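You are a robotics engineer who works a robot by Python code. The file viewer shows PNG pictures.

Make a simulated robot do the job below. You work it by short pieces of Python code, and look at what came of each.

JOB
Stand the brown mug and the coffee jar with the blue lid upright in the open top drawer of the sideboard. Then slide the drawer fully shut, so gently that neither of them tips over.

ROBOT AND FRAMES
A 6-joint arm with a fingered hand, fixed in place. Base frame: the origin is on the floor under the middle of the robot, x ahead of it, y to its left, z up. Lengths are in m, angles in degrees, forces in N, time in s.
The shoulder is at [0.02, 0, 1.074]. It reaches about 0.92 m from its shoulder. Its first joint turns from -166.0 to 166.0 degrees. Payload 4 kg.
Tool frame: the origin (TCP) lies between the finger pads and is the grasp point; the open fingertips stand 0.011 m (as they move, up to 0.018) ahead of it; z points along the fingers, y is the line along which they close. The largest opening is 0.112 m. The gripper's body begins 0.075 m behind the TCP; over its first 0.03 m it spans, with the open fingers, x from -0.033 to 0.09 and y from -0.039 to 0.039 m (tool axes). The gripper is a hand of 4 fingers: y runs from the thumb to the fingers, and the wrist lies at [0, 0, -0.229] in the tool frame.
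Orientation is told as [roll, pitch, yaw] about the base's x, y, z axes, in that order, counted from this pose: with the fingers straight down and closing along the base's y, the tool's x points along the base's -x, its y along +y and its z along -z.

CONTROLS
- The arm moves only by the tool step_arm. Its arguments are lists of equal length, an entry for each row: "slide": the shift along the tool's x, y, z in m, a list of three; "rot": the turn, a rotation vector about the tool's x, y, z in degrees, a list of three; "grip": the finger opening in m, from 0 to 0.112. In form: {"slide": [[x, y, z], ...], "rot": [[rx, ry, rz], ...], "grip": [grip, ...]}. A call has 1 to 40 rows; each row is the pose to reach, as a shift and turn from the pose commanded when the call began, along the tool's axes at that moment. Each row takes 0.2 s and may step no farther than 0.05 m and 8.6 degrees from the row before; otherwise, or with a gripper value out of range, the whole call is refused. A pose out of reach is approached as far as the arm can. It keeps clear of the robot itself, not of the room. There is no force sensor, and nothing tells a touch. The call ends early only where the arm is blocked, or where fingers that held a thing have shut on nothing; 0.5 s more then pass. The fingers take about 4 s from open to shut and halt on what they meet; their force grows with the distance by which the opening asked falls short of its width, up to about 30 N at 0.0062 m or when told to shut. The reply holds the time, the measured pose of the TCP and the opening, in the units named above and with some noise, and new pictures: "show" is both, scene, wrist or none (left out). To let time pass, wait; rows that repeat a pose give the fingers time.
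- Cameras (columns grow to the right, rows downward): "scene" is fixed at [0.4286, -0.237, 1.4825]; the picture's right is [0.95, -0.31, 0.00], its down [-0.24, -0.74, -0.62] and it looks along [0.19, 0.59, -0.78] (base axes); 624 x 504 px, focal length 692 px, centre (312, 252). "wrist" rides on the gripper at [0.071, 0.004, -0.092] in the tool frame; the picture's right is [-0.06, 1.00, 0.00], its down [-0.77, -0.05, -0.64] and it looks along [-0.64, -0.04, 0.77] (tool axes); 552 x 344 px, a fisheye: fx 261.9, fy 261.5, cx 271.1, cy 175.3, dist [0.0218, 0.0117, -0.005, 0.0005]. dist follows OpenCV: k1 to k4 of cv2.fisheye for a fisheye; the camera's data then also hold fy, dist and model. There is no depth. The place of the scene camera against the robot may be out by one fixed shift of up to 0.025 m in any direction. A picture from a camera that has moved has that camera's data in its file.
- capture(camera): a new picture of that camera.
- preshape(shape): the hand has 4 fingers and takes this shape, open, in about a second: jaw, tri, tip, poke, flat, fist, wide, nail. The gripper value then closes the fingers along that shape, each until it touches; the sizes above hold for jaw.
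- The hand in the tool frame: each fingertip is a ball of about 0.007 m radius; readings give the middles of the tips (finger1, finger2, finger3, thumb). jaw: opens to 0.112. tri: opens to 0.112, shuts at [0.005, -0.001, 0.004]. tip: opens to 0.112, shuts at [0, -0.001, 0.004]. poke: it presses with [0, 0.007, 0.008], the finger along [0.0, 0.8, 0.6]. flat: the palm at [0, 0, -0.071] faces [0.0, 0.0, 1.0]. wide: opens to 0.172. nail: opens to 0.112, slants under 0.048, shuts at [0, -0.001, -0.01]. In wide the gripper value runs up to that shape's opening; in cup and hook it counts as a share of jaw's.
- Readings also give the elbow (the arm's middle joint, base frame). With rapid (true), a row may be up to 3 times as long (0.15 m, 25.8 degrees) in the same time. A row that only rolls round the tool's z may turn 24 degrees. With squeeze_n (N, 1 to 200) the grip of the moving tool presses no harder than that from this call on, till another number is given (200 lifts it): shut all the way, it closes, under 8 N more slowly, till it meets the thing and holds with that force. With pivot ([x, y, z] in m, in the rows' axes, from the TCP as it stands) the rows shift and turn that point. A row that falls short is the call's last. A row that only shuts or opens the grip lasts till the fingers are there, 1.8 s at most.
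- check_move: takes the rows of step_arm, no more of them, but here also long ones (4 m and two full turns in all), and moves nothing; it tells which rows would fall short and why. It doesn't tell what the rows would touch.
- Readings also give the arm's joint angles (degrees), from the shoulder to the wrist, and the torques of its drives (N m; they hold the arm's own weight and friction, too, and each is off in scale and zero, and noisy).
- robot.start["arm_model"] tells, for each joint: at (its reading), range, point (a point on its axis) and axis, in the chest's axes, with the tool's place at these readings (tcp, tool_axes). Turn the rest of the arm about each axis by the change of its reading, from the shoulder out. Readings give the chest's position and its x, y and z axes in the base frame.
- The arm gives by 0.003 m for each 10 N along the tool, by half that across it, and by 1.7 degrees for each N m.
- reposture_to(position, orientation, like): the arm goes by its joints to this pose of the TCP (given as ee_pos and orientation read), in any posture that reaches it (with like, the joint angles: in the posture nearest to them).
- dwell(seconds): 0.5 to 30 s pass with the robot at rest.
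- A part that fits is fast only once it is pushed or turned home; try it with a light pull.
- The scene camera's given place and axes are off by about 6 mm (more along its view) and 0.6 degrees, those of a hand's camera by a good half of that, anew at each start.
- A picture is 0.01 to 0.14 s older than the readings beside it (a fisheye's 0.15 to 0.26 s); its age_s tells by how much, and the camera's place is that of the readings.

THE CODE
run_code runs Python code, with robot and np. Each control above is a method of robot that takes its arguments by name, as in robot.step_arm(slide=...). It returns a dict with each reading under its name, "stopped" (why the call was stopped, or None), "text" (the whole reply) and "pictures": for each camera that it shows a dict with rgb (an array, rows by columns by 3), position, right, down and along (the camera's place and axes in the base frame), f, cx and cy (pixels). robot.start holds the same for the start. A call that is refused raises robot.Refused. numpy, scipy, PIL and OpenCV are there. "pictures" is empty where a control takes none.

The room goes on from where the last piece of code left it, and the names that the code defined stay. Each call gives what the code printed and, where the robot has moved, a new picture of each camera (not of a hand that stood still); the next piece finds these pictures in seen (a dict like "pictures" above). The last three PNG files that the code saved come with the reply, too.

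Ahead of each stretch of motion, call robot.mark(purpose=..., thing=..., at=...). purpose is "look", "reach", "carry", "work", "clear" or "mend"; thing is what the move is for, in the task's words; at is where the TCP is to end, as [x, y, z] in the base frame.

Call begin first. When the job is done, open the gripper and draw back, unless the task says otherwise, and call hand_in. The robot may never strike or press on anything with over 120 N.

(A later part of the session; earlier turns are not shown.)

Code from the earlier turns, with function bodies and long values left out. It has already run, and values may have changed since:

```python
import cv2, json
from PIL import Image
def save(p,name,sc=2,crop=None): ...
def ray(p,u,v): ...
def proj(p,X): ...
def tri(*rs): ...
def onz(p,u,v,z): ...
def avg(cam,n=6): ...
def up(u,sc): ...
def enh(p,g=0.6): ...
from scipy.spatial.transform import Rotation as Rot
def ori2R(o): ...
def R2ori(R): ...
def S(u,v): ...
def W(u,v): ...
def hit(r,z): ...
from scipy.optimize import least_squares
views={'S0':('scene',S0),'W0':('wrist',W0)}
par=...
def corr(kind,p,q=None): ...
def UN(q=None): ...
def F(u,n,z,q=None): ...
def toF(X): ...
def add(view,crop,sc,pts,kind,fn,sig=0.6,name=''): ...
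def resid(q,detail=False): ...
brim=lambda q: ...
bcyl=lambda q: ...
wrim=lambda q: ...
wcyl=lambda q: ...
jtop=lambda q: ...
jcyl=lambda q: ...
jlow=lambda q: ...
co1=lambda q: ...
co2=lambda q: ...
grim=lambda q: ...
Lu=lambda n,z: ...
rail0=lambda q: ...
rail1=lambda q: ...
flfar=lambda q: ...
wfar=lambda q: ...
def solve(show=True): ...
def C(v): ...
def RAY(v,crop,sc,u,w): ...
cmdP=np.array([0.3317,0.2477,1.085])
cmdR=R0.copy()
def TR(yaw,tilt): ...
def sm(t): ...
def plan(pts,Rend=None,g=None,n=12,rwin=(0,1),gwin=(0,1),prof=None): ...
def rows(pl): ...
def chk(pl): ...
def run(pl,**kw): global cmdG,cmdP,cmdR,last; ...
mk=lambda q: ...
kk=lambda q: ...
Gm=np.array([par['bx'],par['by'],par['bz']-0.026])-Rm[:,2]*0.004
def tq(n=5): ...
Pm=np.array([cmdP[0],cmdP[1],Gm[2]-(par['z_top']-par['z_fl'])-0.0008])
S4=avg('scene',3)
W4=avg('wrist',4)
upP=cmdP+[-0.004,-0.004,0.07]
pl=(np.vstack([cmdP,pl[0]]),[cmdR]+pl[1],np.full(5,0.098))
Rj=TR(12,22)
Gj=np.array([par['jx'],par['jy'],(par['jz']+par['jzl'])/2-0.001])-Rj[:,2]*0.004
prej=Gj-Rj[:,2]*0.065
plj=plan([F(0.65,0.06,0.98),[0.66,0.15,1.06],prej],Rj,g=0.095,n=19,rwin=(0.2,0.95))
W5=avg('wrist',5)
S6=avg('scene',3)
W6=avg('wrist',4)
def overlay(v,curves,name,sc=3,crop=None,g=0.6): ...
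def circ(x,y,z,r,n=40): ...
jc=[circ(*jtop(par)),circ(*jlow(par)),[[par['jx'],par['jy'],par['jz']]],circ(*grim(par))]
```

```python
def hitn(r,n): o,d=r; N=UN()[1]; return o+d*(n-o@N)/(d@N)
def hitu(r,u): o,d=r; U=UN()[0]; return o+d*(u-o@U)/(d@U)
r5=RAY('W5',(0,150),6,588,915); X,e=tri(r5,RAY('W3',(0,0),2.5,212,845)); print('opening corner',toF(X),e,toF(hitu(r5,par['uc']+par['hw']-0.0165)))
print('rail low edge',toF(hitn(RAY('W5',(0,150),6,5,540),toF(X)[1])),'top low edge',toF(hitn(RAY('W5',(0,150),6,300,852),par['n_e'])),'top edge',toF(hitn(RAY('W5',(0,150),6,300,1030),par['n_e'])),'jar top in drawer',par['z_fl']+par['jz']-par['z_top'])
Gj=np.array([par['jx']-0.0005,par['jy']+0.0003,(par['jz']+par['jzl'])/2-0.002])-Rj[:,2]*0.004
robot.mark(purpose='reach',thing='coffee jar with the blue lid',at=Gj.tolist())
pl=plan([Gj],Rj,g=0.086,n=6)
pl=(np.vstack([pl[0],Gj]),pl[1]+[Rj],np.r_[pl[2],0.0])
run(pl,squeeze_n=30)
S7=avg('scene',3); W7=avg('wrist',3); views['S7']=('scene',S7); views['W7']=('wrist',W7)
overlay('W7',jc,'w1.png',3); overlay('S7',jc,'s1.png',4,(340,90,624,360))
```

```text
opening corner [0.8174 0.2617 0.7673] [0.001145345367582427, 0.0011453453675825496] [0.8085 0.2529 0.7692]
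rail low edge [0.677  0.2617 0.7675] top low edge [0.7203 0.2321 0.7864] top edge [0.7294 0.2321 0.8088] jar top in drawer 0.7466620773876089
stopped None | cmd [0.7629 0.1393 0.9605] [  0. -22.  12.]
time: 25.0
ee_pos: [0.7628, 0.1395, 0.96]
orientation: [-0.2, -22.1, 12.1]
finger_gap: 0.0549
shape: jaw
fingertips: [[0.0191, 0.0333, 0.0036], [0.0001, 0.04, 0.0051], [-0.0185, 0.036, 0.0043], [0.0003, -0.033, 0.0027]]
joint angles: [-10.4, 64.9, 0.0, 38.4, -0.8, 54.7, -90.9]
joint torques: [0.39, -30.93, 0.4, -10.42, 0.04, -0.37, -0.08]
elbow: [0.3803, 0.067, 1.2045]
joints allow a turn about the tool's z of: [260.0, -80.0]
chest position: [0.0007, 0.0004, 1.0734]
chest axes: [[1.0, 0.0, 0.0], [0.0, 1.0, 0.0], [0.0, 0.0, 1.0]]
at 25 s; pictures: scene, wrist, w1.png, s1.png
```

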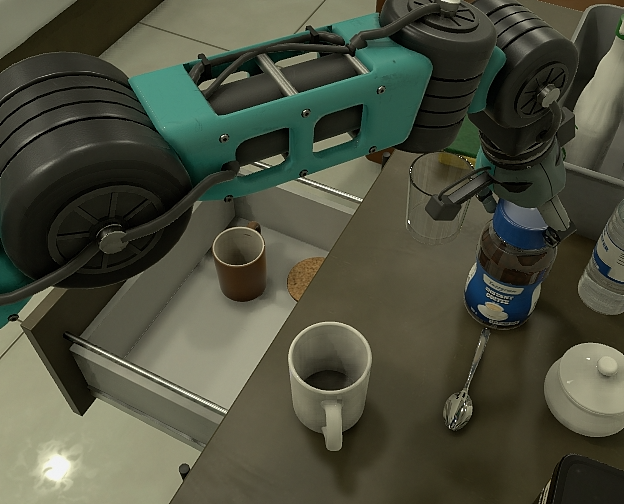

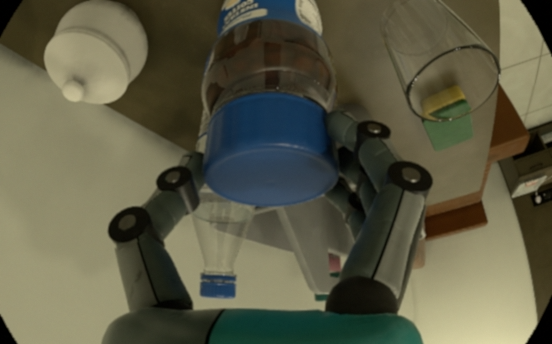

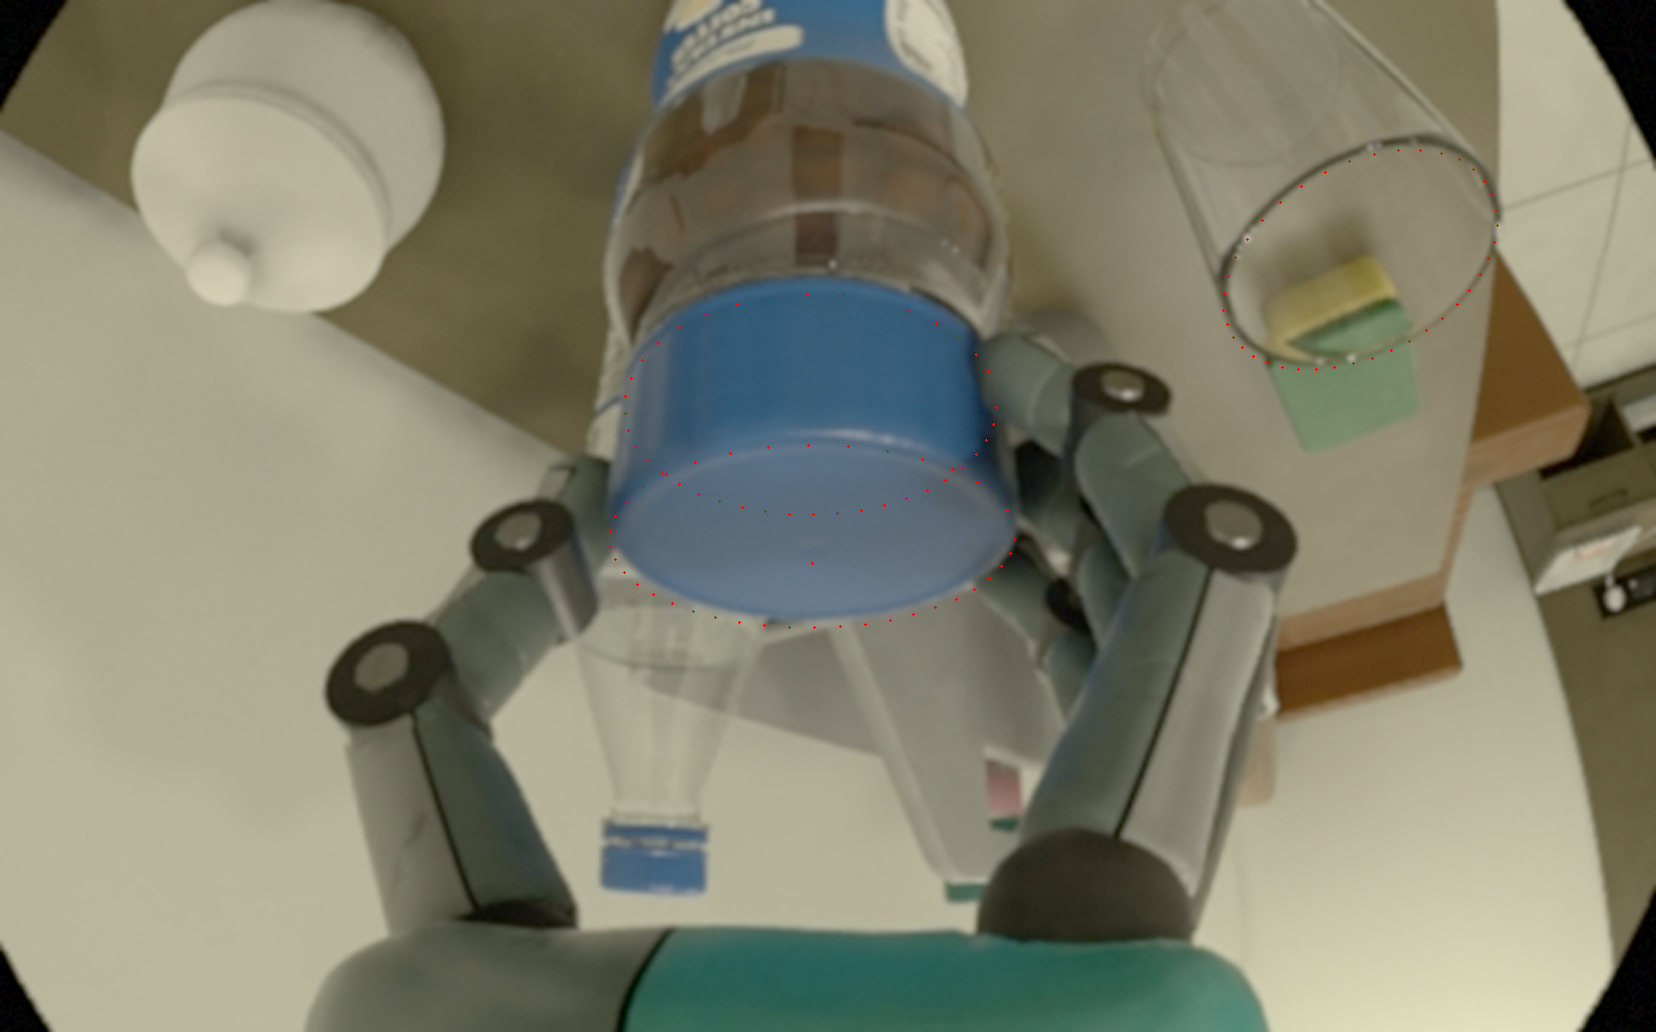

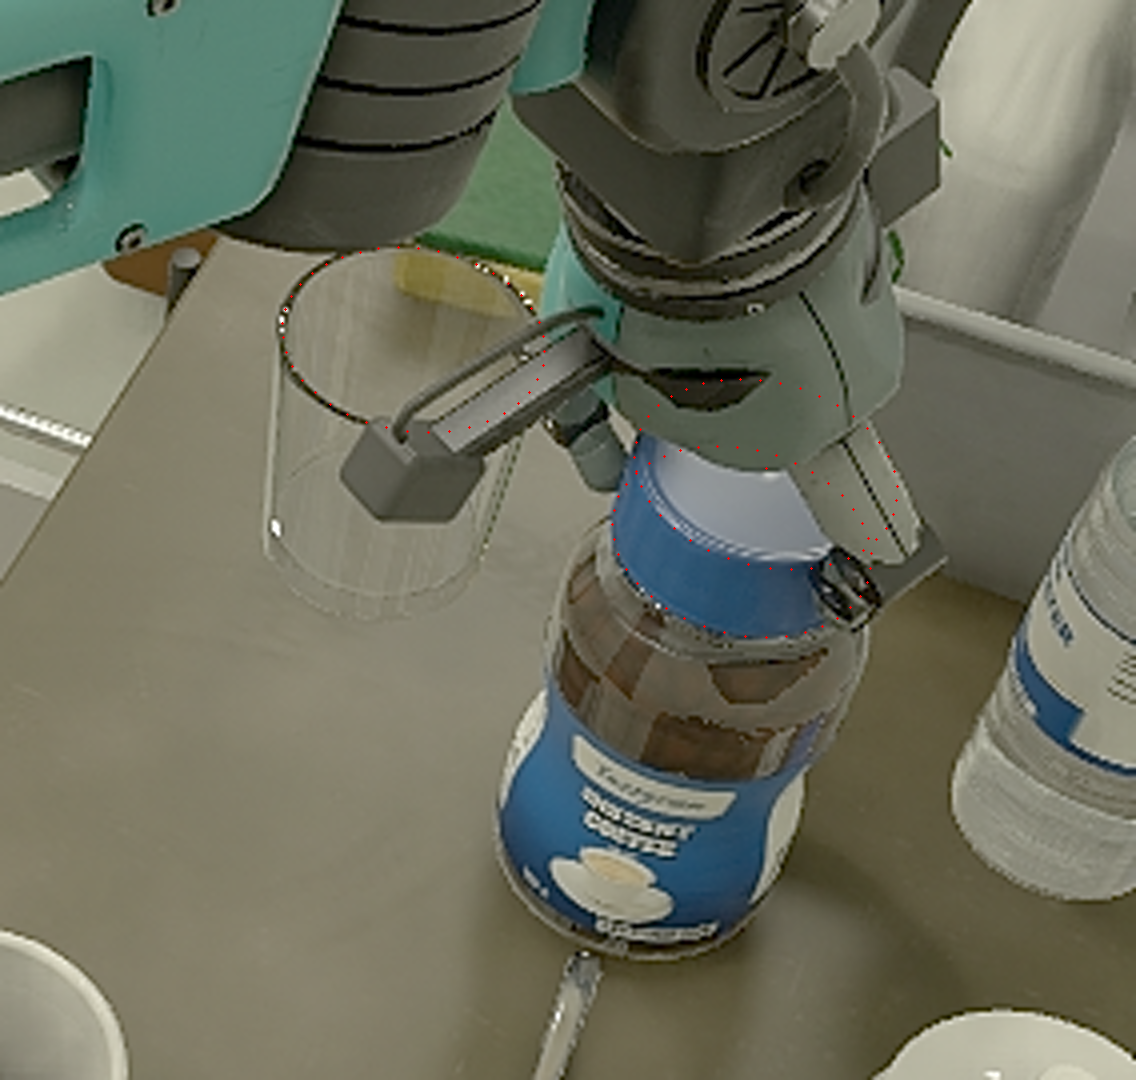

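```python
drop=0.8813-0.6561
Pj=F(0.55,0.11,Gj[2]-drop); Rj2=TR(35,22)
robot.mark(purpose='carry',thing='coffee jar with the blue lid',at=Pj.tolist())
run(plan([Gj+[0,0,0.02],Gj+[-0.012,-0.001,0.035]],n=5))
S8=avg('scene',3); W8=avg('wrist',3); views['S8']=('scene',S8); views['W8']=('wrist',W8)
save(np.hstack([enh(W7)[0:260,140:410],enh(W8)[0:260,140:410]]),'w1.png',3)
```

```text
stopped None | cmd [0.7509 0.1383 0.9955] [  0. -22.  12.]
time: 26.4
ee_pos: [0.7513, 0.1377, 0.9959]
orientation: [-0.2, -22.1, 12.1]
finger_gap: 0.0546
shape: jaw
fingertips: [[0.0191, 0.0333, 0.0036], [0.0001, 0.04, 0.0051], [-0.0185, 0.036, 0.0043], [0.0003, -0.033, 0.0027]]
joint angles: [-10.5, 60.1, 0.0, 42.3, -0.7, 55.6, -91.0]
joint torques: [-0.17, -33.91, 0.4, -11.92, -0.11, -0.79, -0.12]
elbow: [0.3683, 0.0655, 1.2363]
joints allow a turn about the tool's z of: [260.0, -80.0]
chest position: [0.0008, 0.0004, 1.0734]
chest axes: [[1.0, 0.0, -0.0001], [0.0, 1.0, 0.0], [0.0001, 0.0, 1.0]]
at 26 s; pictures: scene, wrist, w1.png
```

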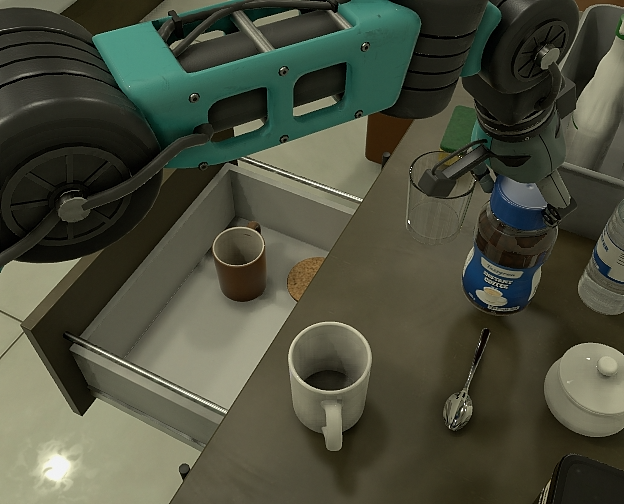

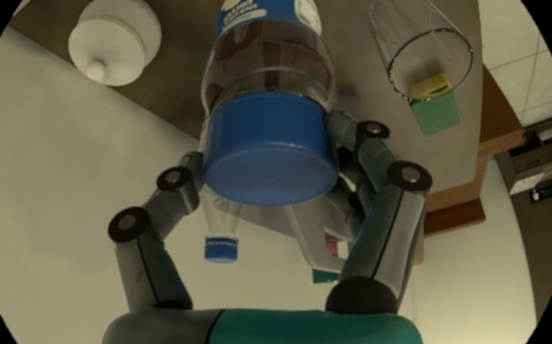

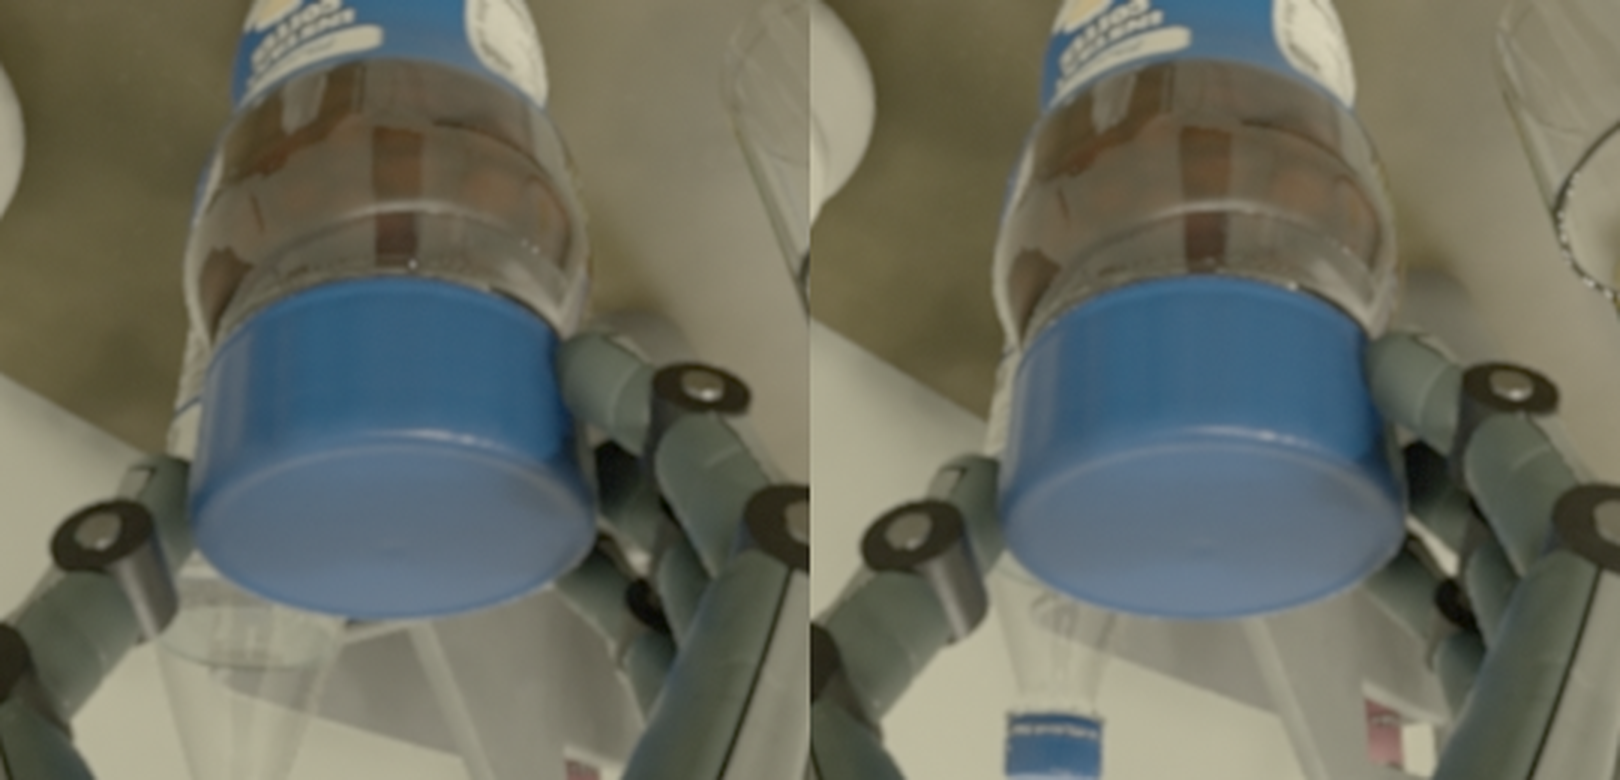

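```python
Pj=F(0.55,0.11,Gj[2]-drop-0.0007)
def mj(t): return 0.5*sm(t)+0.5*t**3*(10-15*t+6*t*t)
pl=plan([F(0.58,0.37,1.012),F(0.565,0.2,1.012),F(0.55,0.11,1.0),Pj+[0,0,0.16],Pj],Rj2,n=30,rwin=(0.05,0.6),prof=lambda t: mj(1-(1-t)**1.2))
f=toF(pl[0]); print(f)
assert all((n<0.16) or z>0.985 for u,n,z in f)
assert min(np.hypot(pl[0][:,0]-par['gx'],pl[0][:,1]-par['gy']))>0.115 and min(np.hypot(pl[0][:,0]-par['wx'],pl[0][:,1]-par['wy']))>0.115
robot.mark(purpose='carry',thing='coffee jar with the blue lid',at=Pj.tolist())
run(pl)
S9=avg('scene',3); W9=avg('wrist',3); views['S9']=('scene',S9); views['W9']=('wrist',W9)
save(np.hstack([enh(W7)[0:260,140:410],enh(W9)[0:260,140:410]]),'w1.png',3); save(enh(S9),'s1.png',4,(60,150,340,430))
```

```text
[[0.6286 0.4308 0.9958]
 [0.6255 0.4269 0.9968]
 [0.6203 0.4198 0.9985]
 [0.6132 0.4091 1.0009]
 [0.6045 0.3945 1.0036]
 [0.5953 0.3757 1.0065]
 [0.5863 0.3528 1.0091]
 [0.5788 0.3259 1.011 ]
 [0.5736 0.2957 1.0119]
 [0.5705 0.2631 1.0119]
 [0.5671 0.2289 1.0112]
 [0.5631 0.194  1.0096]
 [0.5582 0.159  1.0065]
 [0.5528 0.127  0.9945]
 [0.5502 0.1115 0.9648]
 [0.55   0.11   0.932 ]
 [0.55   0.11   0.901 ]
 [0.55   0.11   0.8723]
 [0.55   0.11   0.846 ]
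 [0.55   0.11   0.8226]
 [0.55   0.11   0.8021]
 [0.55   0.11   0.7846]
 [0.55   0.11   0.7701]
 [0.55   0.11   0.7585]
 [0.55   0.11   0.7495]
 [0.55   0.11   0.743 ]
 [0.55   0.11   0.7387]
 [0.55   0.11   0.7361]
 [0.55   0.11   0.7349]
 [0.55   0.11   0.7346]]
stopped None | cmd [0.4673 0.3103 0.7346] [ -0. -22.  35.]
time: 32.7
ee_pos: [0.4684, 0.3097, 0.7359]
orientation: [-0.1, -22.0, 35.1]
finger_gap: 0.0546
shape: jaw
fingertips: [[0.0191, 0.0333, 0.0036], [0.0001, 0.04, 0.0051], [-0.0185, 0.036, 0.0043], [0.0003, -0.033, 0.0027]]
joint angles: [-34.7, 60.3, 0.0, 106.9, -0.1, -9.3, -90.4]
joint torques: [-0.09, -26.31, 0.46, -3.14, -0.39, -0.24, -0.12]
elbow: [0.3122, 0.203, 1.2346]
joints allow a turn about the tool's z of: [260.0, -80.0]
chest position: [0.0007, 0.0004, 1.0734]
chest axes: [[1.0, 0.0, 0.0], [0.0, 1.0, 0.0], [0.0, 0.0, 1.0]]
at 33 s; pictures: scene, wrist, w1.png, s1.png
```

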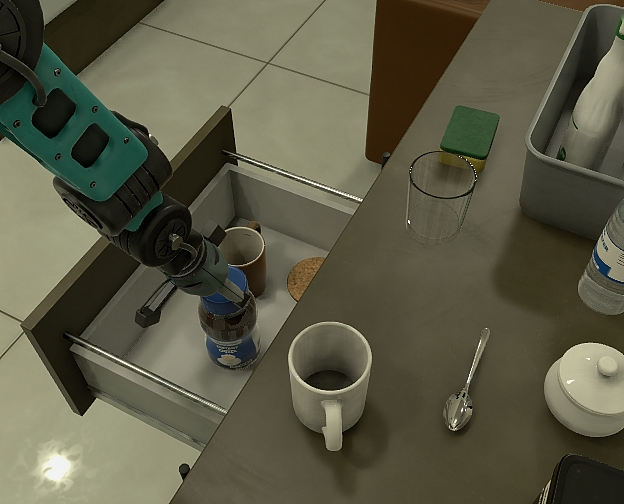

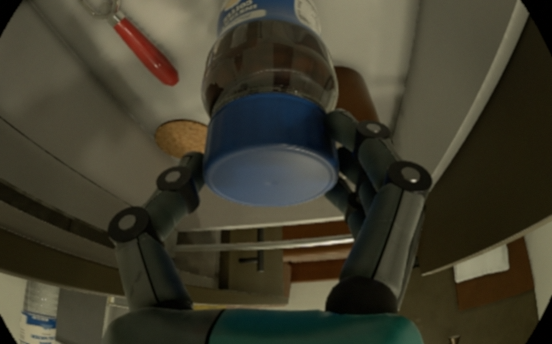

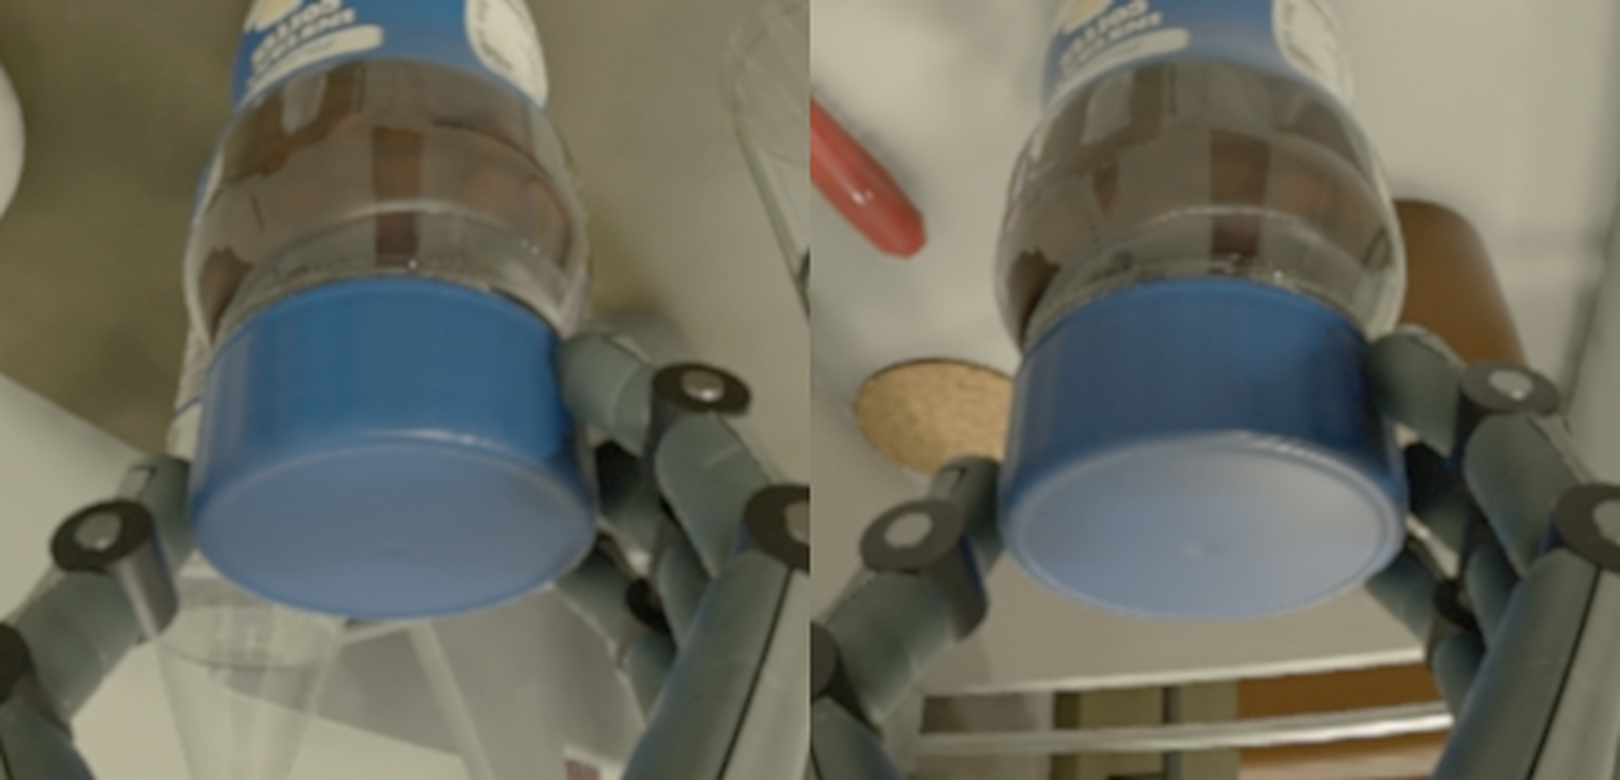

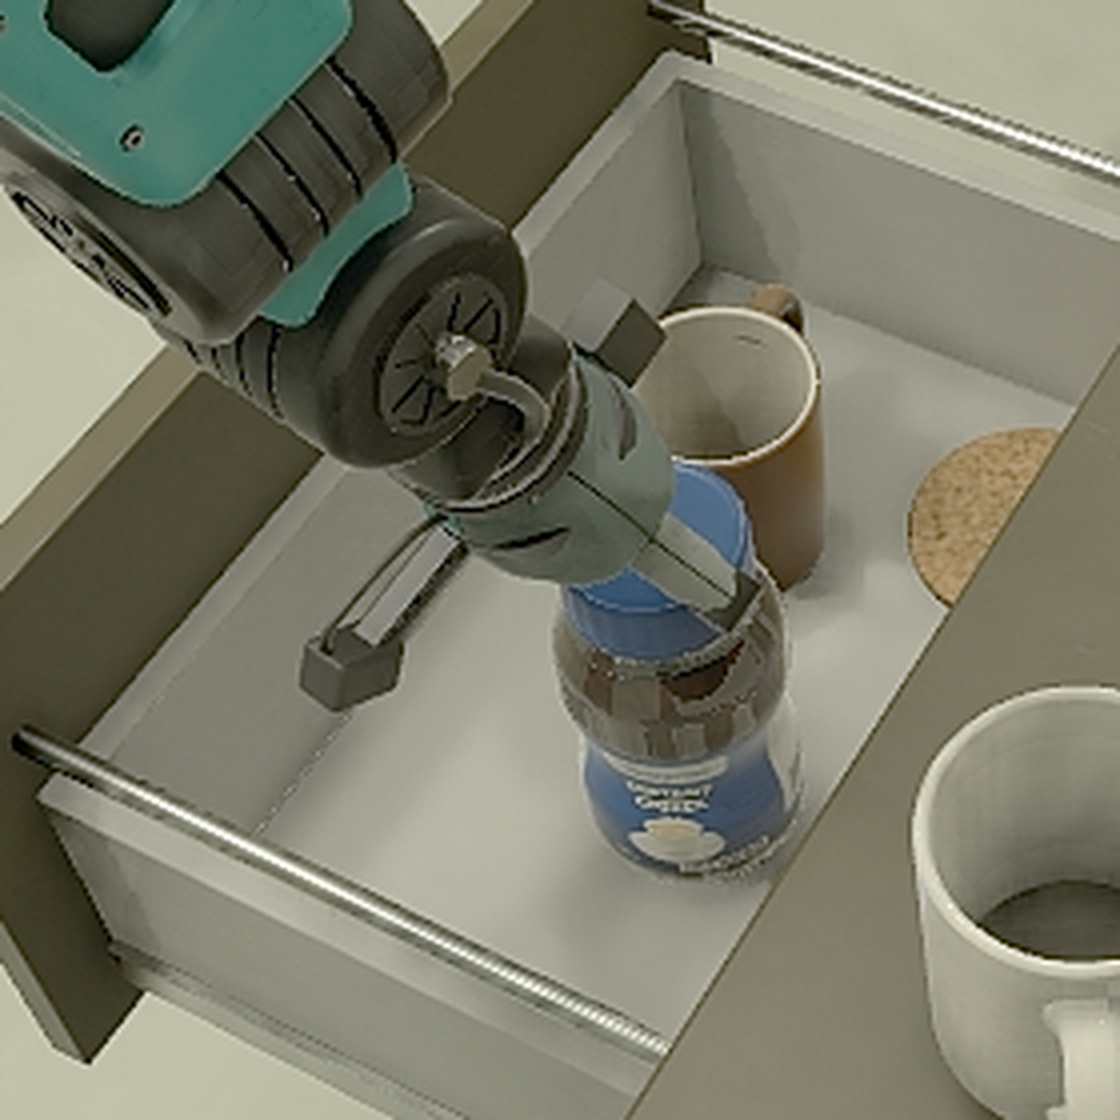

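```python
upP=cmdP-cmdR[:,2]*0.07
robot.mark(purpose='clear',thing='coffee jar with the blue lid',at=upP.tolist())
pl=plan([upP],n=4); pl=(np.vstack([cmdP,pl[0]]),[cmdR]+pl[1],np.full(5,0.088))
run(pl)
S10=avg('scene',3); W10=avg('wrist',4); views['S10']=('scene',S10); views['W10']=('wrist',W10)
for z in (0.66,0.68,0.70,0.72,0.74):
    a=toF(hit(RAY('W0',(170,0),5,995,58),z)); b=toF(hit(RAY('W0',(170,0),5,1222,357),z)); print(z,a,b,(a+b)/2)
save(enh(W10,0.5),'w1.png',3); save(enh(W9,0.45),'w2.png',6,(120,200,340,330))
```

```text
stopped None | cmd [0.4458 0.2952 0.7995] [ -0. -22.  35.]
time: 35.3
ee_pos: [0.4453, 0.2947, 0.7994]
orientation: [0.0, -22.0, 35.1]
finger_gap: 0.089
shape: jaw
fingertips: [[0.0183, 0.0515, 0.0032], [0.0003, 0.0511, 0.0032], [-0.0191, 0.0511, 0.005], [0.0003, -0.0522, 0.0032]]
joint angles: [-34.6, 50.2, 0.0, 115.6, -0.2, -7.9, -90.4]
joint torques: [-0.57, -23.19, 0.62, -4.51, -0.01, -0.23, -0.05]
elbow: [0.2879, 0.1844, 1.2964]
joints allow a turn about the tool's z of: [260.0, -80.0]
chest position: [0.0007, 0.0004, 1.0734]
chest axes: [[1.0, 0.0, 0.0], [0.0, 1.0, 0.0], [0.0, 0.0, 1.0]]
0.66 [ 0.5173 -0.0983  0.66  ] [ 0.6863 -0.0963  0.66  ] [ 0.6018 -0.0973  0.66  ]
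0.68 [ 0.5114 -0.0946  0.68  ] [ 0.6739 -0.0927  0.68  ] [ 0.5927 -0.0936  0.68  ]
0.7 [ 0.5054 -0.0909  0.7   ] [ 0.6616 -0.089   0.7   ] [ 0.5835 -0.0899  0.7   ]
0.72 [ 0.4995 -0.0871  0.72  ] [ 0.6492 -0.0854  0.72  ] [ 0.5744 -0.0863  0.72  ]
0.74 [ 0.4936 -0.0834  0.74  ] [ 0.6369 -0.0818  0.74  ] [ 0.5652 -0.0826  0.74  ]
at 35 s; pictures: scene, wrist, w1.png, w2.png
```

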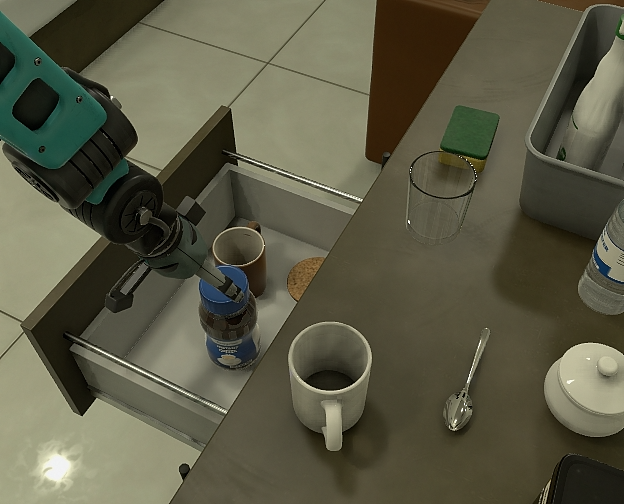

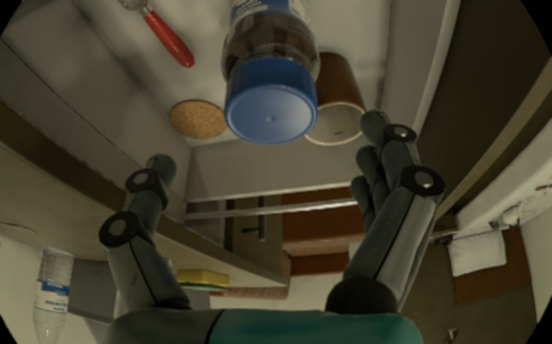

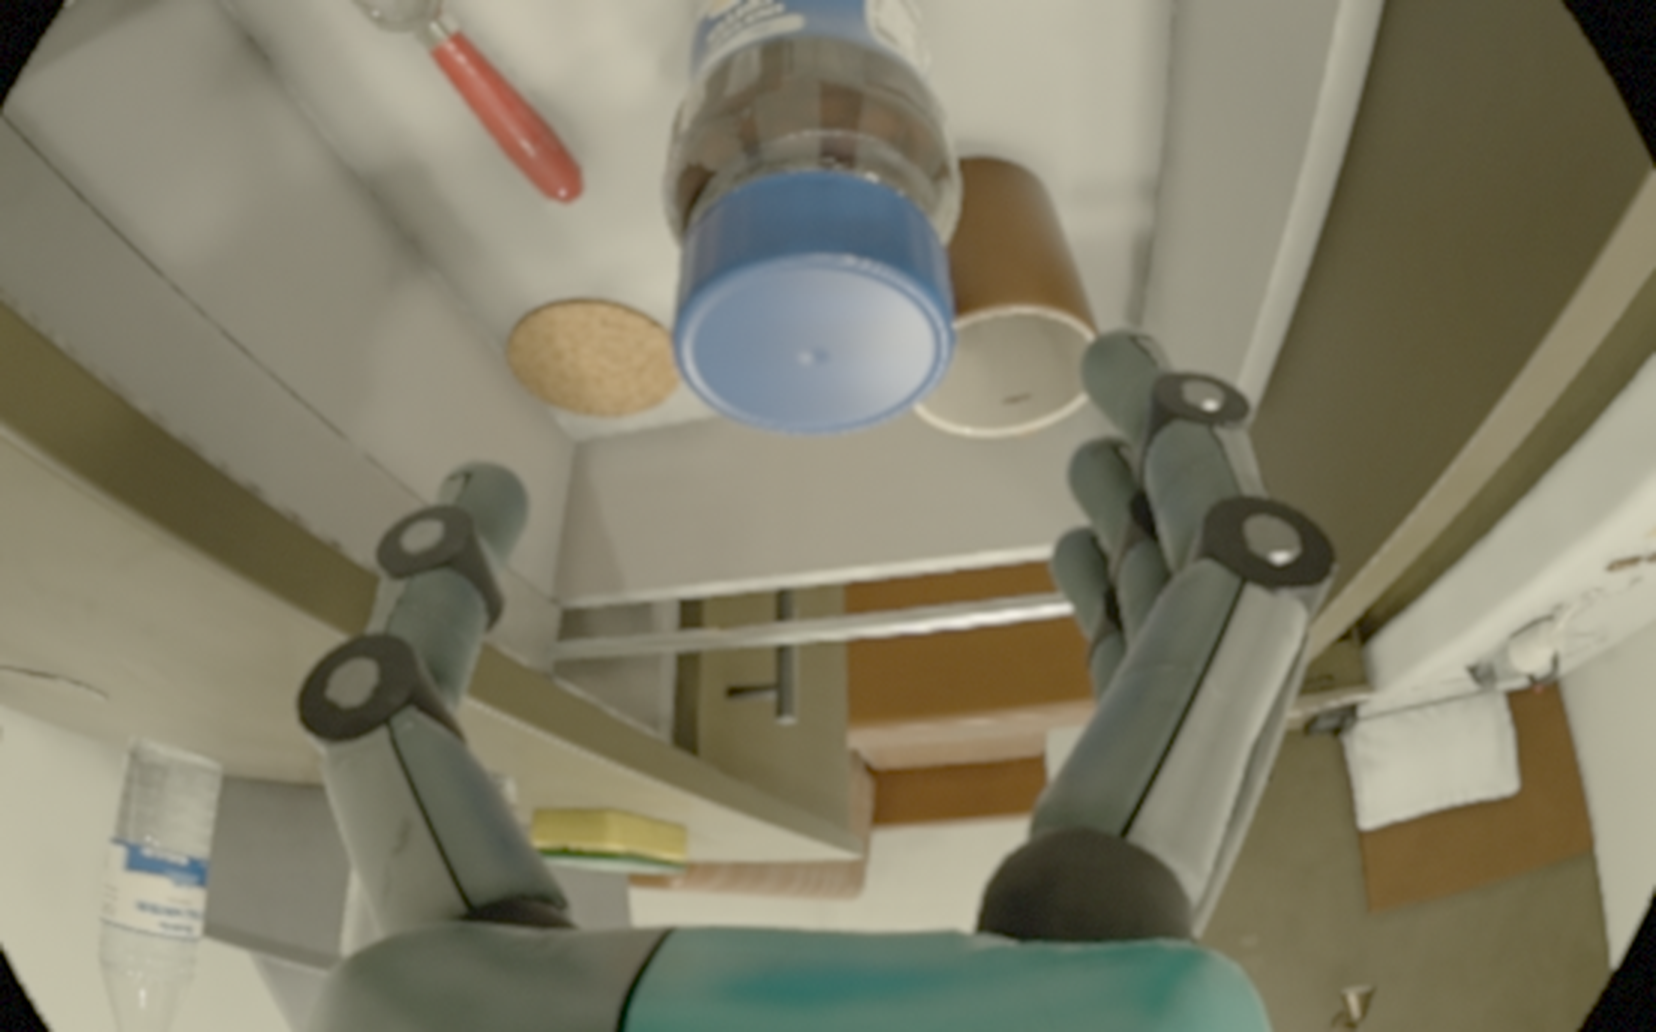

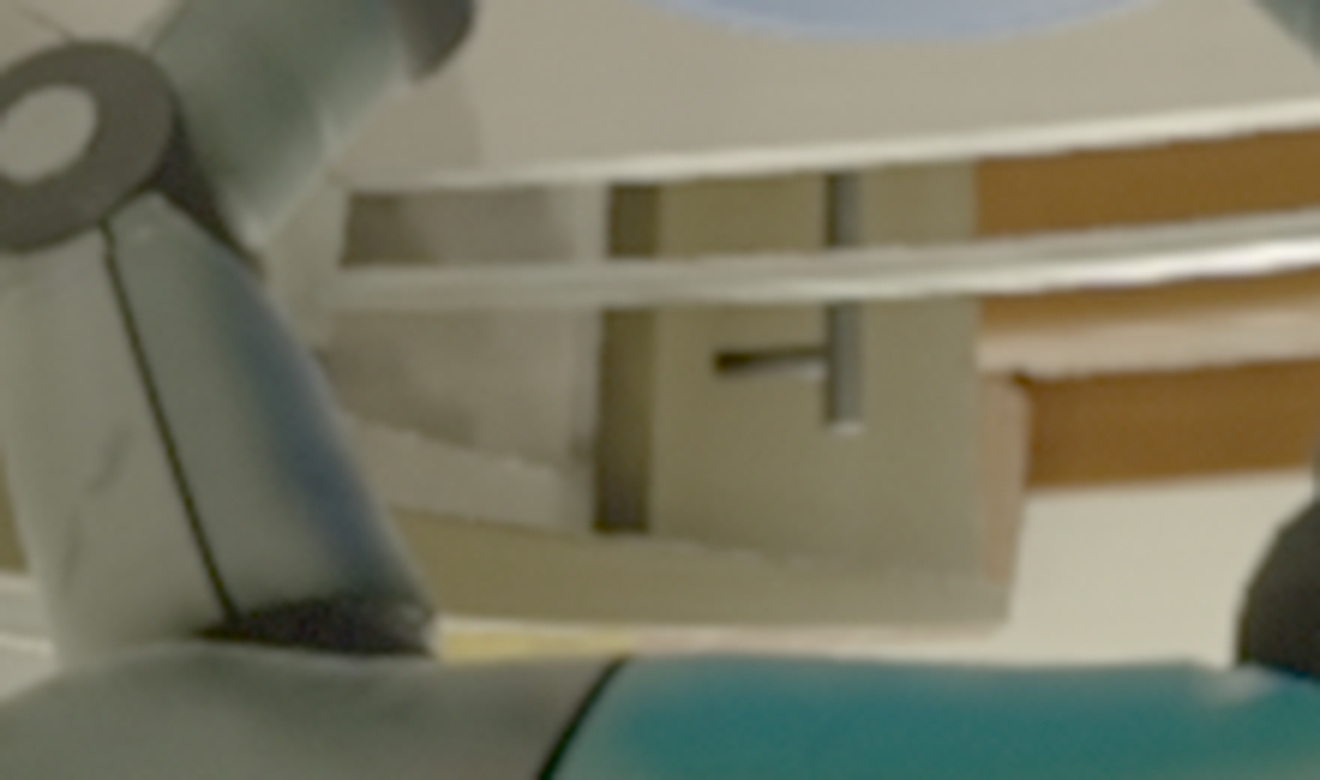

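```python
ud=par['uc']+par['hw']+0.003
print('door edge',toF(hitu(RAY('W9',(120,200),6,601,400),ud)),toF(hitu(RAY('W9',(120,200),6,653,400),ud)),toF(hitu(RAY('W10',(0,0),3,675,700),ud)),toF(hitu(RAY('W10',(0,0),3,699,700),ud)))
print('jar top now',toF(tri(RAY('W10',(0,0),3,812,356),RAY('S10',(0,0),1,223,284))[0]))
AM=robot.start['arm_model']; JI=[0,1,3,4,5,6]
def fk(q):
    Rr=np.eye(3);t=np.zeros(3)
    for i,a in zip(JI,q):
        ax=np.array(AM['axis'][i]);pt=np.array(AM['point'][i]);Ri=Rot.from_rotvec(ax/np.linalg.norm(ax)*np.radians(a-AM['at'][i])).as_matrix()
        t=t+Rr@(pt-Ri@pt);Rr=Rr@Ri
    return Rr@np.array(AM['tcp'])+t+np.array([0.0007,0.0004,1.0734]),Rr@np.array(AM['tool_axes']).T
def ik(P,Rt,q0):
    def f(q):
        p,r=fk(q); return np.r_[(p-P)*100,Rot.from_matrix(r.T@Rt).as_rotvec()*20]
    r=least_squares(f,q0,bounds=np.array([AM['range'][i] for i in JI]).T); return r.x,np.linalg.norm(r.fun)
def jpath(pl):
    q=np.array(last['joint angles'])[JI]
    for p,r in zip(pl[0],pl[1]):
        q,e=ik(p,r,q); print(np.round(q,0),round(e,3),toF(p),round(clear(p,r),3))
gr=lambda a,b,c:np.stack(np.meshgrid(a,b,c),-1).reshape(-1,3)
HP=np.vstack([gr(np.linspace(-.033,.033,4),np.linspace(-.05,.05,5),np.linspace(-.12,-.02,6)),gr(np.linspace(-.027,.027,4),np.linspace(-.03,.03,5),[-.005,0.011]),gr(np.linspace(.033,.09,4),[-.015,.02],[-.11,-.09,-.075])])
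def boxd(X,lo,hi): return np.linalg.norm(np.maximum(0,np.maximum(np.array(lo)-X,X-np.array(hi))),axis=1).min()
def clear(p,r):
    X=toF(p+HP@r.T)
    return min(boxd(X,[0.371,-0.0573,0.55],[0.825,-0.04,0.781]),boxd(X,[0.515,-0.103,0.655],[0.683,-0.057,0.68]),boxd(X,[0.51,0.07,0.58],[0.59,0.15,0.747]))
Rp=TR(par['ang']-90,45); Pp=F(0.58,-0.105,0.73)
plp=plan([F(0.54,0.09,0.865),F(0.575,-0.04,0.87),F(0.58,-0.125,0.83),Pp],Rp,g=0.004,n=20,rwin=(0.0,0.9),gwin=(0.1,0.95))
jpath(plp); chk(plp)
```

```text
door edge [0.828  0.2599 0.7433] [0.828  0.245  0.7434] [0.828  0.26   0.7442] [0.828  0.2449 0.7451]
jar top now [0.5519 0.1112 0.747 ]
[-35.  50. 116.   0.  -8. -89.] 0.0 [0.5248 0.1049 0.802 ] 0.035
[-36.  49. 116.   2.  -7. -86.] 0.0 [0.5266 0.1029 0.809 ] 0.041
[-38.  47. 116.   5.  -7. -81.] 0.0 [0.5295 0.0989 0.8198] 0.052
[-41.  46. 116.   8.  -5. -75.] 0.0 [0.5338 0.0918 0.8331] 0.064
[-45.  45. 115.  13.  -3. -67.] 0.0 [0.5393 0.0802 0.8469] 0.078
[-50.  45. 113.  18.   0. -59.] 0.0 [0.5459 0.0633 0.8586] 0.087
[-55.  46. 111.  24.   5. -50.] 0.0 [0.5528 0.0417 0.8657] 0.077
[-60.  48. 106.  29.  10. -42.] 0.0 [0.5595 0.0173 0.8677] 0.066
[-65.  51. 101.  34.  17. -35.] 0.0 [ 0.5659 -0.0085  0.8672] 0.06
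[-69.  54.  94.  40.  24. -30.] 0.0 [ 0.5713 -0.0348  0.8643] 0.057
[-73.  59.  85.  45.  31. -26.] 0.0 [ 0.5754 -0.0609  0.8583] 0.054
[-76.  64.  76.  52.  38. -25.] 0.0 [ 0.5777 -0.0854  0.8485] 0.053
[-78.  71.  65.  58.  44. -26.] 0.0 [ 0.5788 -0.1026  0.8303] 0.052
[-79.  79.  52.  67.  49. -30.] 0.0 [ 0.5794 -0.1098  0.8077] 0.042
[-79.  88.  35.  79.  52. -40.] 0.316 [ 0.5797 -0.1114  0.7861] 0.029
[-79.  90.  34.  78.  52. -36.] 0.938 [ 0.5799 -0.1105  0.7672] 0.025
[-79.  91.  34.  76.  52. -33.] 1.332 [ 0.58   -0.1087  0.7517] 0.024
[-78.  92.  33.  75.  52. -31.] 1.486 [ 0.58   -0.1069  0.74  ] 0.023
[-78.  93.  33.  74.  52. -30.] 1.505 [ 0.58   -0.1055  0.7326] 0.021
[-78.  93.  33.  74.  52. -30.] 1.513 [ 0.58  -0.105  0.73 ] 0.021
max step 0.027064955193960752
would fall short: row 15, 16, 17, 18, 19, 20 (row 15: joint 4 at its end (1 is at the shoulder); short by 0.007 m and 1.0 degrees; no clear posture reaches the last pose from here; it does with the tool turned by [11.0, 11.0, 0.0] degrees about the base axes)
fingertips at the last pose, as now bent (base frame): [[0.365, 0.527, 0.714], [0.375, 0.518, 0.727], [0.385, 0.508, 0.74], [0.301, 0.445, 0.728]]
at 35 s; pictures: scene, wrist
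```

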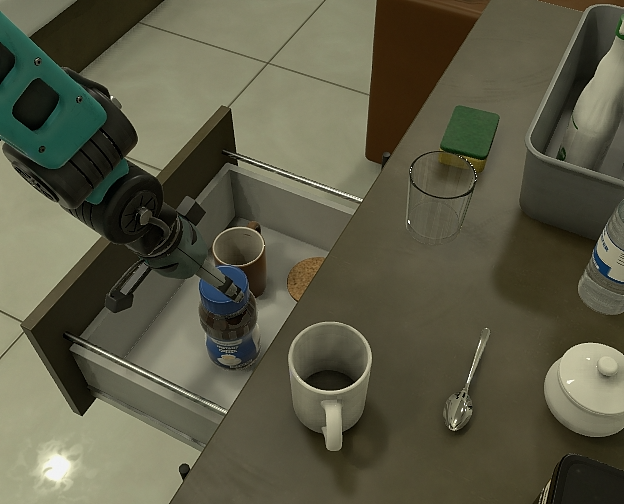

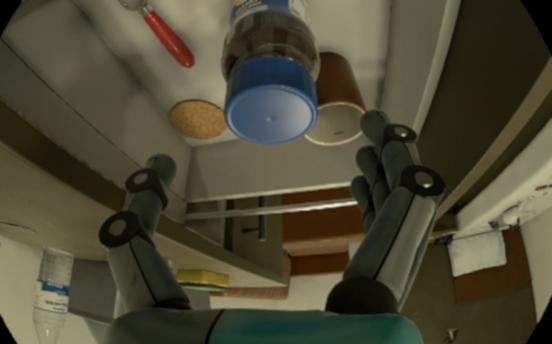

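```python
Rp=TR(-22,45); Pp=F(0.575,-0.105,0.73)
plp=plan([F(0.54,0.09,0.865),F(0.57,-0.04,0.87),F(0.575,-0.125,0.83),Pp],Rp,g=0.004,n=19,rwin=(0.0,0.9),gwin=(0.08,0.95))
Pe=F(0.575,0.222,0.73)
push=np.linspace(Pp,Pe,8)[1:]
full=(np.vstack([plp[0],push]),plp[1]+[Rp]*7,np.r_[plp[2],[0.004]*7])
jpath(full); chk(full)
X=toF(Pe+HP@Rp.T); print('clear of top',boxd(X,[0,0.232,0.786],[1.3,0.7,0.807]))
print('tips',toF(np.array([[0.019,0.009,0.004],[0,0.009,0.004],[-0.019,0.009,0.004],[0,-0.01,0.003],[-0.019,0.016,-0.02],[-0.019,0.034,-0.045],[0,-0.034,-0.045]])@Rp.T))
```

```text
[-35.  50. 116.   0.  -8. -89.] 0.0 [0.5248 0.1048 0.8023] 0.035
[-36.  49. 116.   2.  -8. -87.] 0.0 [0.5268 0.1026 0.81  ] 0.042
[-38.  47. 117.   4.  -7. -83.] 0.0 [0.53   0.098  0.8217] 0.054
[-41.  46. 117.   7.  -6. -78.] 0.0 [0.5346 0.0898 0.836 ] 0.067
[-44.  44. 116.  11.  -5. -71.] 0.0 [0.5403 0.0763 0.8503] 0.081
[-49.  44. 115.  16.  -3. -63.] 0.0 [0.5467 0.0568 0.8614] 0.084
[-55.  44. 113.  21.  -0. -54.] 0.0 [0.5532 0.0327 0.867 ] 0.073
[-60.  46. 110.  26.   3. -46.] 0.0 [0.5592 0.0062 0.8677] 0.063
[-65.  49. 106.  31.   8. -39.] 0.0 [ 0.5646 -0.0214  0.8661] 0.059
[-70.  52. 101.  36.  13. -33.] 0.0 [ 0.5691 -0.0491  0.8615] 0.056
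[-74.  56.  95.  40.  18. -28.] 0.0 [ 0.572  -0.0758  0.853 ] 0.049
[-77.  60.  89.  44.  22. -25.] 0.0 [ 0.5735 -0.0979  0.8377] 0.046
[-79.  65.  83.  47.  25. -22.] 0.0 [ 0.5743 -0.1084  0.8146] 0.04
[-79.  70.  79.  50.  27. -19.] 0.0 [ 0.5747 -0.1113  0.7914] 0.027
[-80.  74.  75.  51.  29. -18.] 0.0 [ 0.5749 -0.1108  0.7708] 0.016
[-80.  77.  72.  52.  29. -17.] 0.0 [ 0.575  -0.109   0.7538] 0.015
[-80.  79.  70.  53.  30. -17.] 0.0 [ 0.575 -0.107  0.741] 0.013
[-80.  80.  69.  53.  29. -16.] 0.0 [ 0.575  -0.1056  0.7328] 0.012
[-80.  80.  69.  52.  29. -16.] 0.0 [ 0.575 -0.105  0.73 ] 0.011
[-75.  77.  77.  50.  23. -14.] 0.0 [ 0.575  -0.0583  0.73  ] 0.0
[-71.  76.  82.  48.  17. -14.] 0.0 [ 0.575  -0.0116  0.73  ] 0.0
[-66.  74.  87.  46.  12. -15.] 0.0 [0.575  0.0351 0.73  ] 0.0
[-60.  74.  89.  45.   7. -17.] 0.0 [0.575  0.0819 0.73  ] 0.0
[-55.  73.  91.  44.   2. -20.] 0.0 [0.575  0.1286 0.73  ] 0.0
[-50.  73.  92.  42.  -1. -24.] 0.0 [0.575  0.1753 0.73  ] 0.0
[-44.  73.  91.  40.  -4. -29.] 0.0 [0.575 0.222 0.73 ] 0.0
max step 0.04671428571428577
every row is in reach
fingertips at the last pose, as now bent (base frame): [[0.573, 0.3, 0.714], [0.586, 0.295, 0.727], [0.599, 0.289, 0.74], [0.546, 0.2, 0.728]]
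clear of top 0.0043812049733821246
tips [[ 0.0041 -0.0133 -0.0163]
 [ 0.0094 -0.0009 -0.0028]
 [ 0.0147  0.0114  0.0106]
 [-0.0084  0.0059 -0.0021]
 [ 0.0144 -0.0069  0.0276]
 [ 0.0241 -0.0303  0.0453]
 [-0.0438 -0.0159  0.0318]]
at 35 s; pictures: scene, wrist
```

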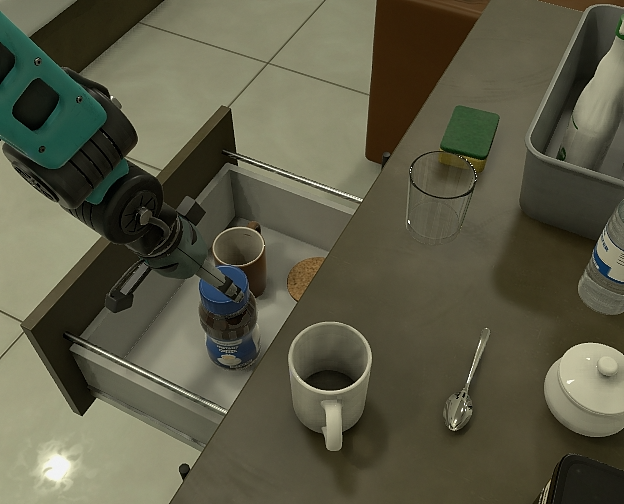

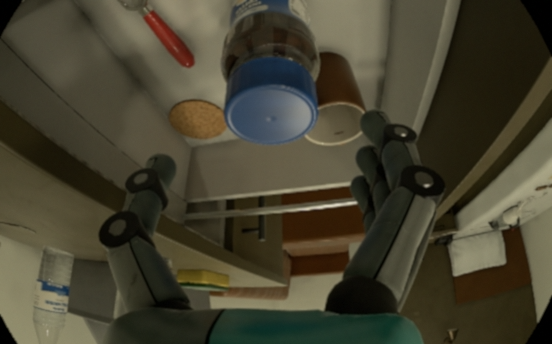

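```python
HP=np.vstack([gr(np.linspace(-.035,.035,4),np.linspace(-.041,.041,5),np.linspace(-.16,-.071,5)),gr(np.linspace(-.032,.032,4),[0.01,0.03,0.05],[-.06,-.04]),gr(np.linspace(-.03,.03,4),[0.005,0.03],[-.02]),gr(np.linspace(-.026,.026,4),[0.002,0.016],[0.009]),gr([-.012,.012],[-0.05,-0.03],[-.06,-.04]),gr([-.01,.01],[-0.017],[0.009]),gr(np.linspace(.033,.09,4),[-.015,.02],[-.11,-.09,-.075]),gr([-.065],[-.02,.02],[-.15,-.11])])
Rp=TR(-24,55); Pp=F(0.575,-0.097,0.725)
plp=plan([F(0.54,0.09,0.87),F(0.57,-0.04,0.875),F(0.575,-0.122,0.83),Pp],Rp,g=0.004,n=19,rwin=(0.0,0.9),gwin=(0.08,0.85))
Pe=F(0.575,0.227,0.725)
push=np.linspace(Pp,Pe,8)[1:]
full=(np.vstack([plp[0],push]),plp[1]+[Rp]*7,np.r_[plp[2],[0.004]*7])
jpath(full); chk(full)
X=toF(Pe+HP@Rp.T); print('clear of top',boxd(X,[0,0.232,0.786],[1.3,0.7,0.807]))
print('tips',toF(np.array([[0.019,0.009,0.004],[0,0.009,0.004],[-0.019,0.009,0.004],[0,-0.01,0.003]])@Rp.T))
```

```text
[-35.  50. 116.   0.  -8. -89.] 0.0 [0.5248 0.1048 0.8023] 0.037
[-36.  49. 117.   2.  -8. -87.] 0.0 [0.5267 0.1027 0.8103] 0.045
[-38.  47. 117.   4.  -8. -83.] 0.0 [0.5298 0.0984 0.8225] 0.056
[-41.  45. 118.   8.  -8. -77.] 0.0 [0.5342 0.0906 0.8376] 0.07
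[-45.  44. 117.  13.  -7. -70.] 0.0 [0.5398 0.0775 0.8531] 0.086
[-51.  44. 117.  19.  -5. -61.] 0.0 [0.5463 0.0581 0.8655] 0.099
[-57.  45. 115.  25.  -3. -52.] 0.0 [0.553  0.0336 0.8718] 0.086
[-63.  47. 111.  32.   1. -43.] 0.0 [0.5591 0.0064 0.8727] 0.073
[-68.  50. 107.  38.   6. -36.] 0.0 [ 0.5648 -0.0218  0.8707] 0.065
[-73.  54. 100.  43.  12. -31.] 0.0 [ 0.5693 -0.05    0.865 ] 0.06
[-77.  59.  93.  49.  17. -27.] 0.0 [ 0.5722 -0.0768  0.8547] 0.057
[-80.  65.  86.  54.  22. -24.] 0.0 [ 0.5736 -0.0972  0.8364] 0.052
[-82.  71.  78.  58.  26. -23.] 0.0 [ 0.5743 -0.1052  0.8115] 0.043
[-82.  76.  72.  61.  28. -22.] 0.0 [ 0.5747 -0.1064  0.7876] 0.031
[-83.  81.  66.  64.  30. -22.] 0.0 [ 0.5749 -0.1047  0.7666] 0.028
[-83.  85.  61.  66.  31. -23.] 0.0 [ 0.575  -0.1021  0.7492] 0.025
[-82.  87.  58.  67.  31. -23.] 0.0 [ 0.575  -0.0995  0.7362] 0.022
[-82.  88.  57.  67.  31. -23.] 0.0 [ 0.575  -0.0977  0.7279] 0.02
[-82.  89.  56.  67.  31. -23.] 0.0 [ 0.575 -0.097  0.725] 0.019
[-78.  85.  68.  62.  25. -17.] 0.0 [ 0.575  -0.0507  0.725 ] 0.0
[-74.  83.  75.  59.  19. -15.] 0.0 [ 0.575  -0.0044  0.725 ] 0.0
[-69.  81.  80.  57.  13. -14.] 0.0 [0.575  0.0419 0.725 ] 0.0
[-64.  80.  84.  56.   7. -14.] 0.0 [0.575  0.0881 0.725 ] 0.0
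[-59.  79.  86.  54.   2. -16.] 0.0 [0.575  0.1344 0.725 ] 0.0
[-53.  79.  87.  53.  -2. -19.] 0.0 [0.575  0.1807 0.725 ] 0.0
[-48.  79.  87.  51.  -6. -22.] 0.0 [0.575 0.227 0.725] 0.0
max step 0.04628571428571434
every row is in reach
fingertips at the last pose, as now bent (base frame): [[0.581, 0.295, 0.707], [0.591, 0.29, 0.723], [0.602, 0.286, 0.738], [0.549, 0.196, 0.723]]
clear of top 0.02502604647309344
tips [[ 0.0057 -0.0104 -0.0179]
 [ 0.0096 -0.0002 -0.0023]
 [ 0.0135  0.01    0.0133]
 [-0.0084  0.0059 -0.0017]]
at 35 s; pictures: scene, wrist
```

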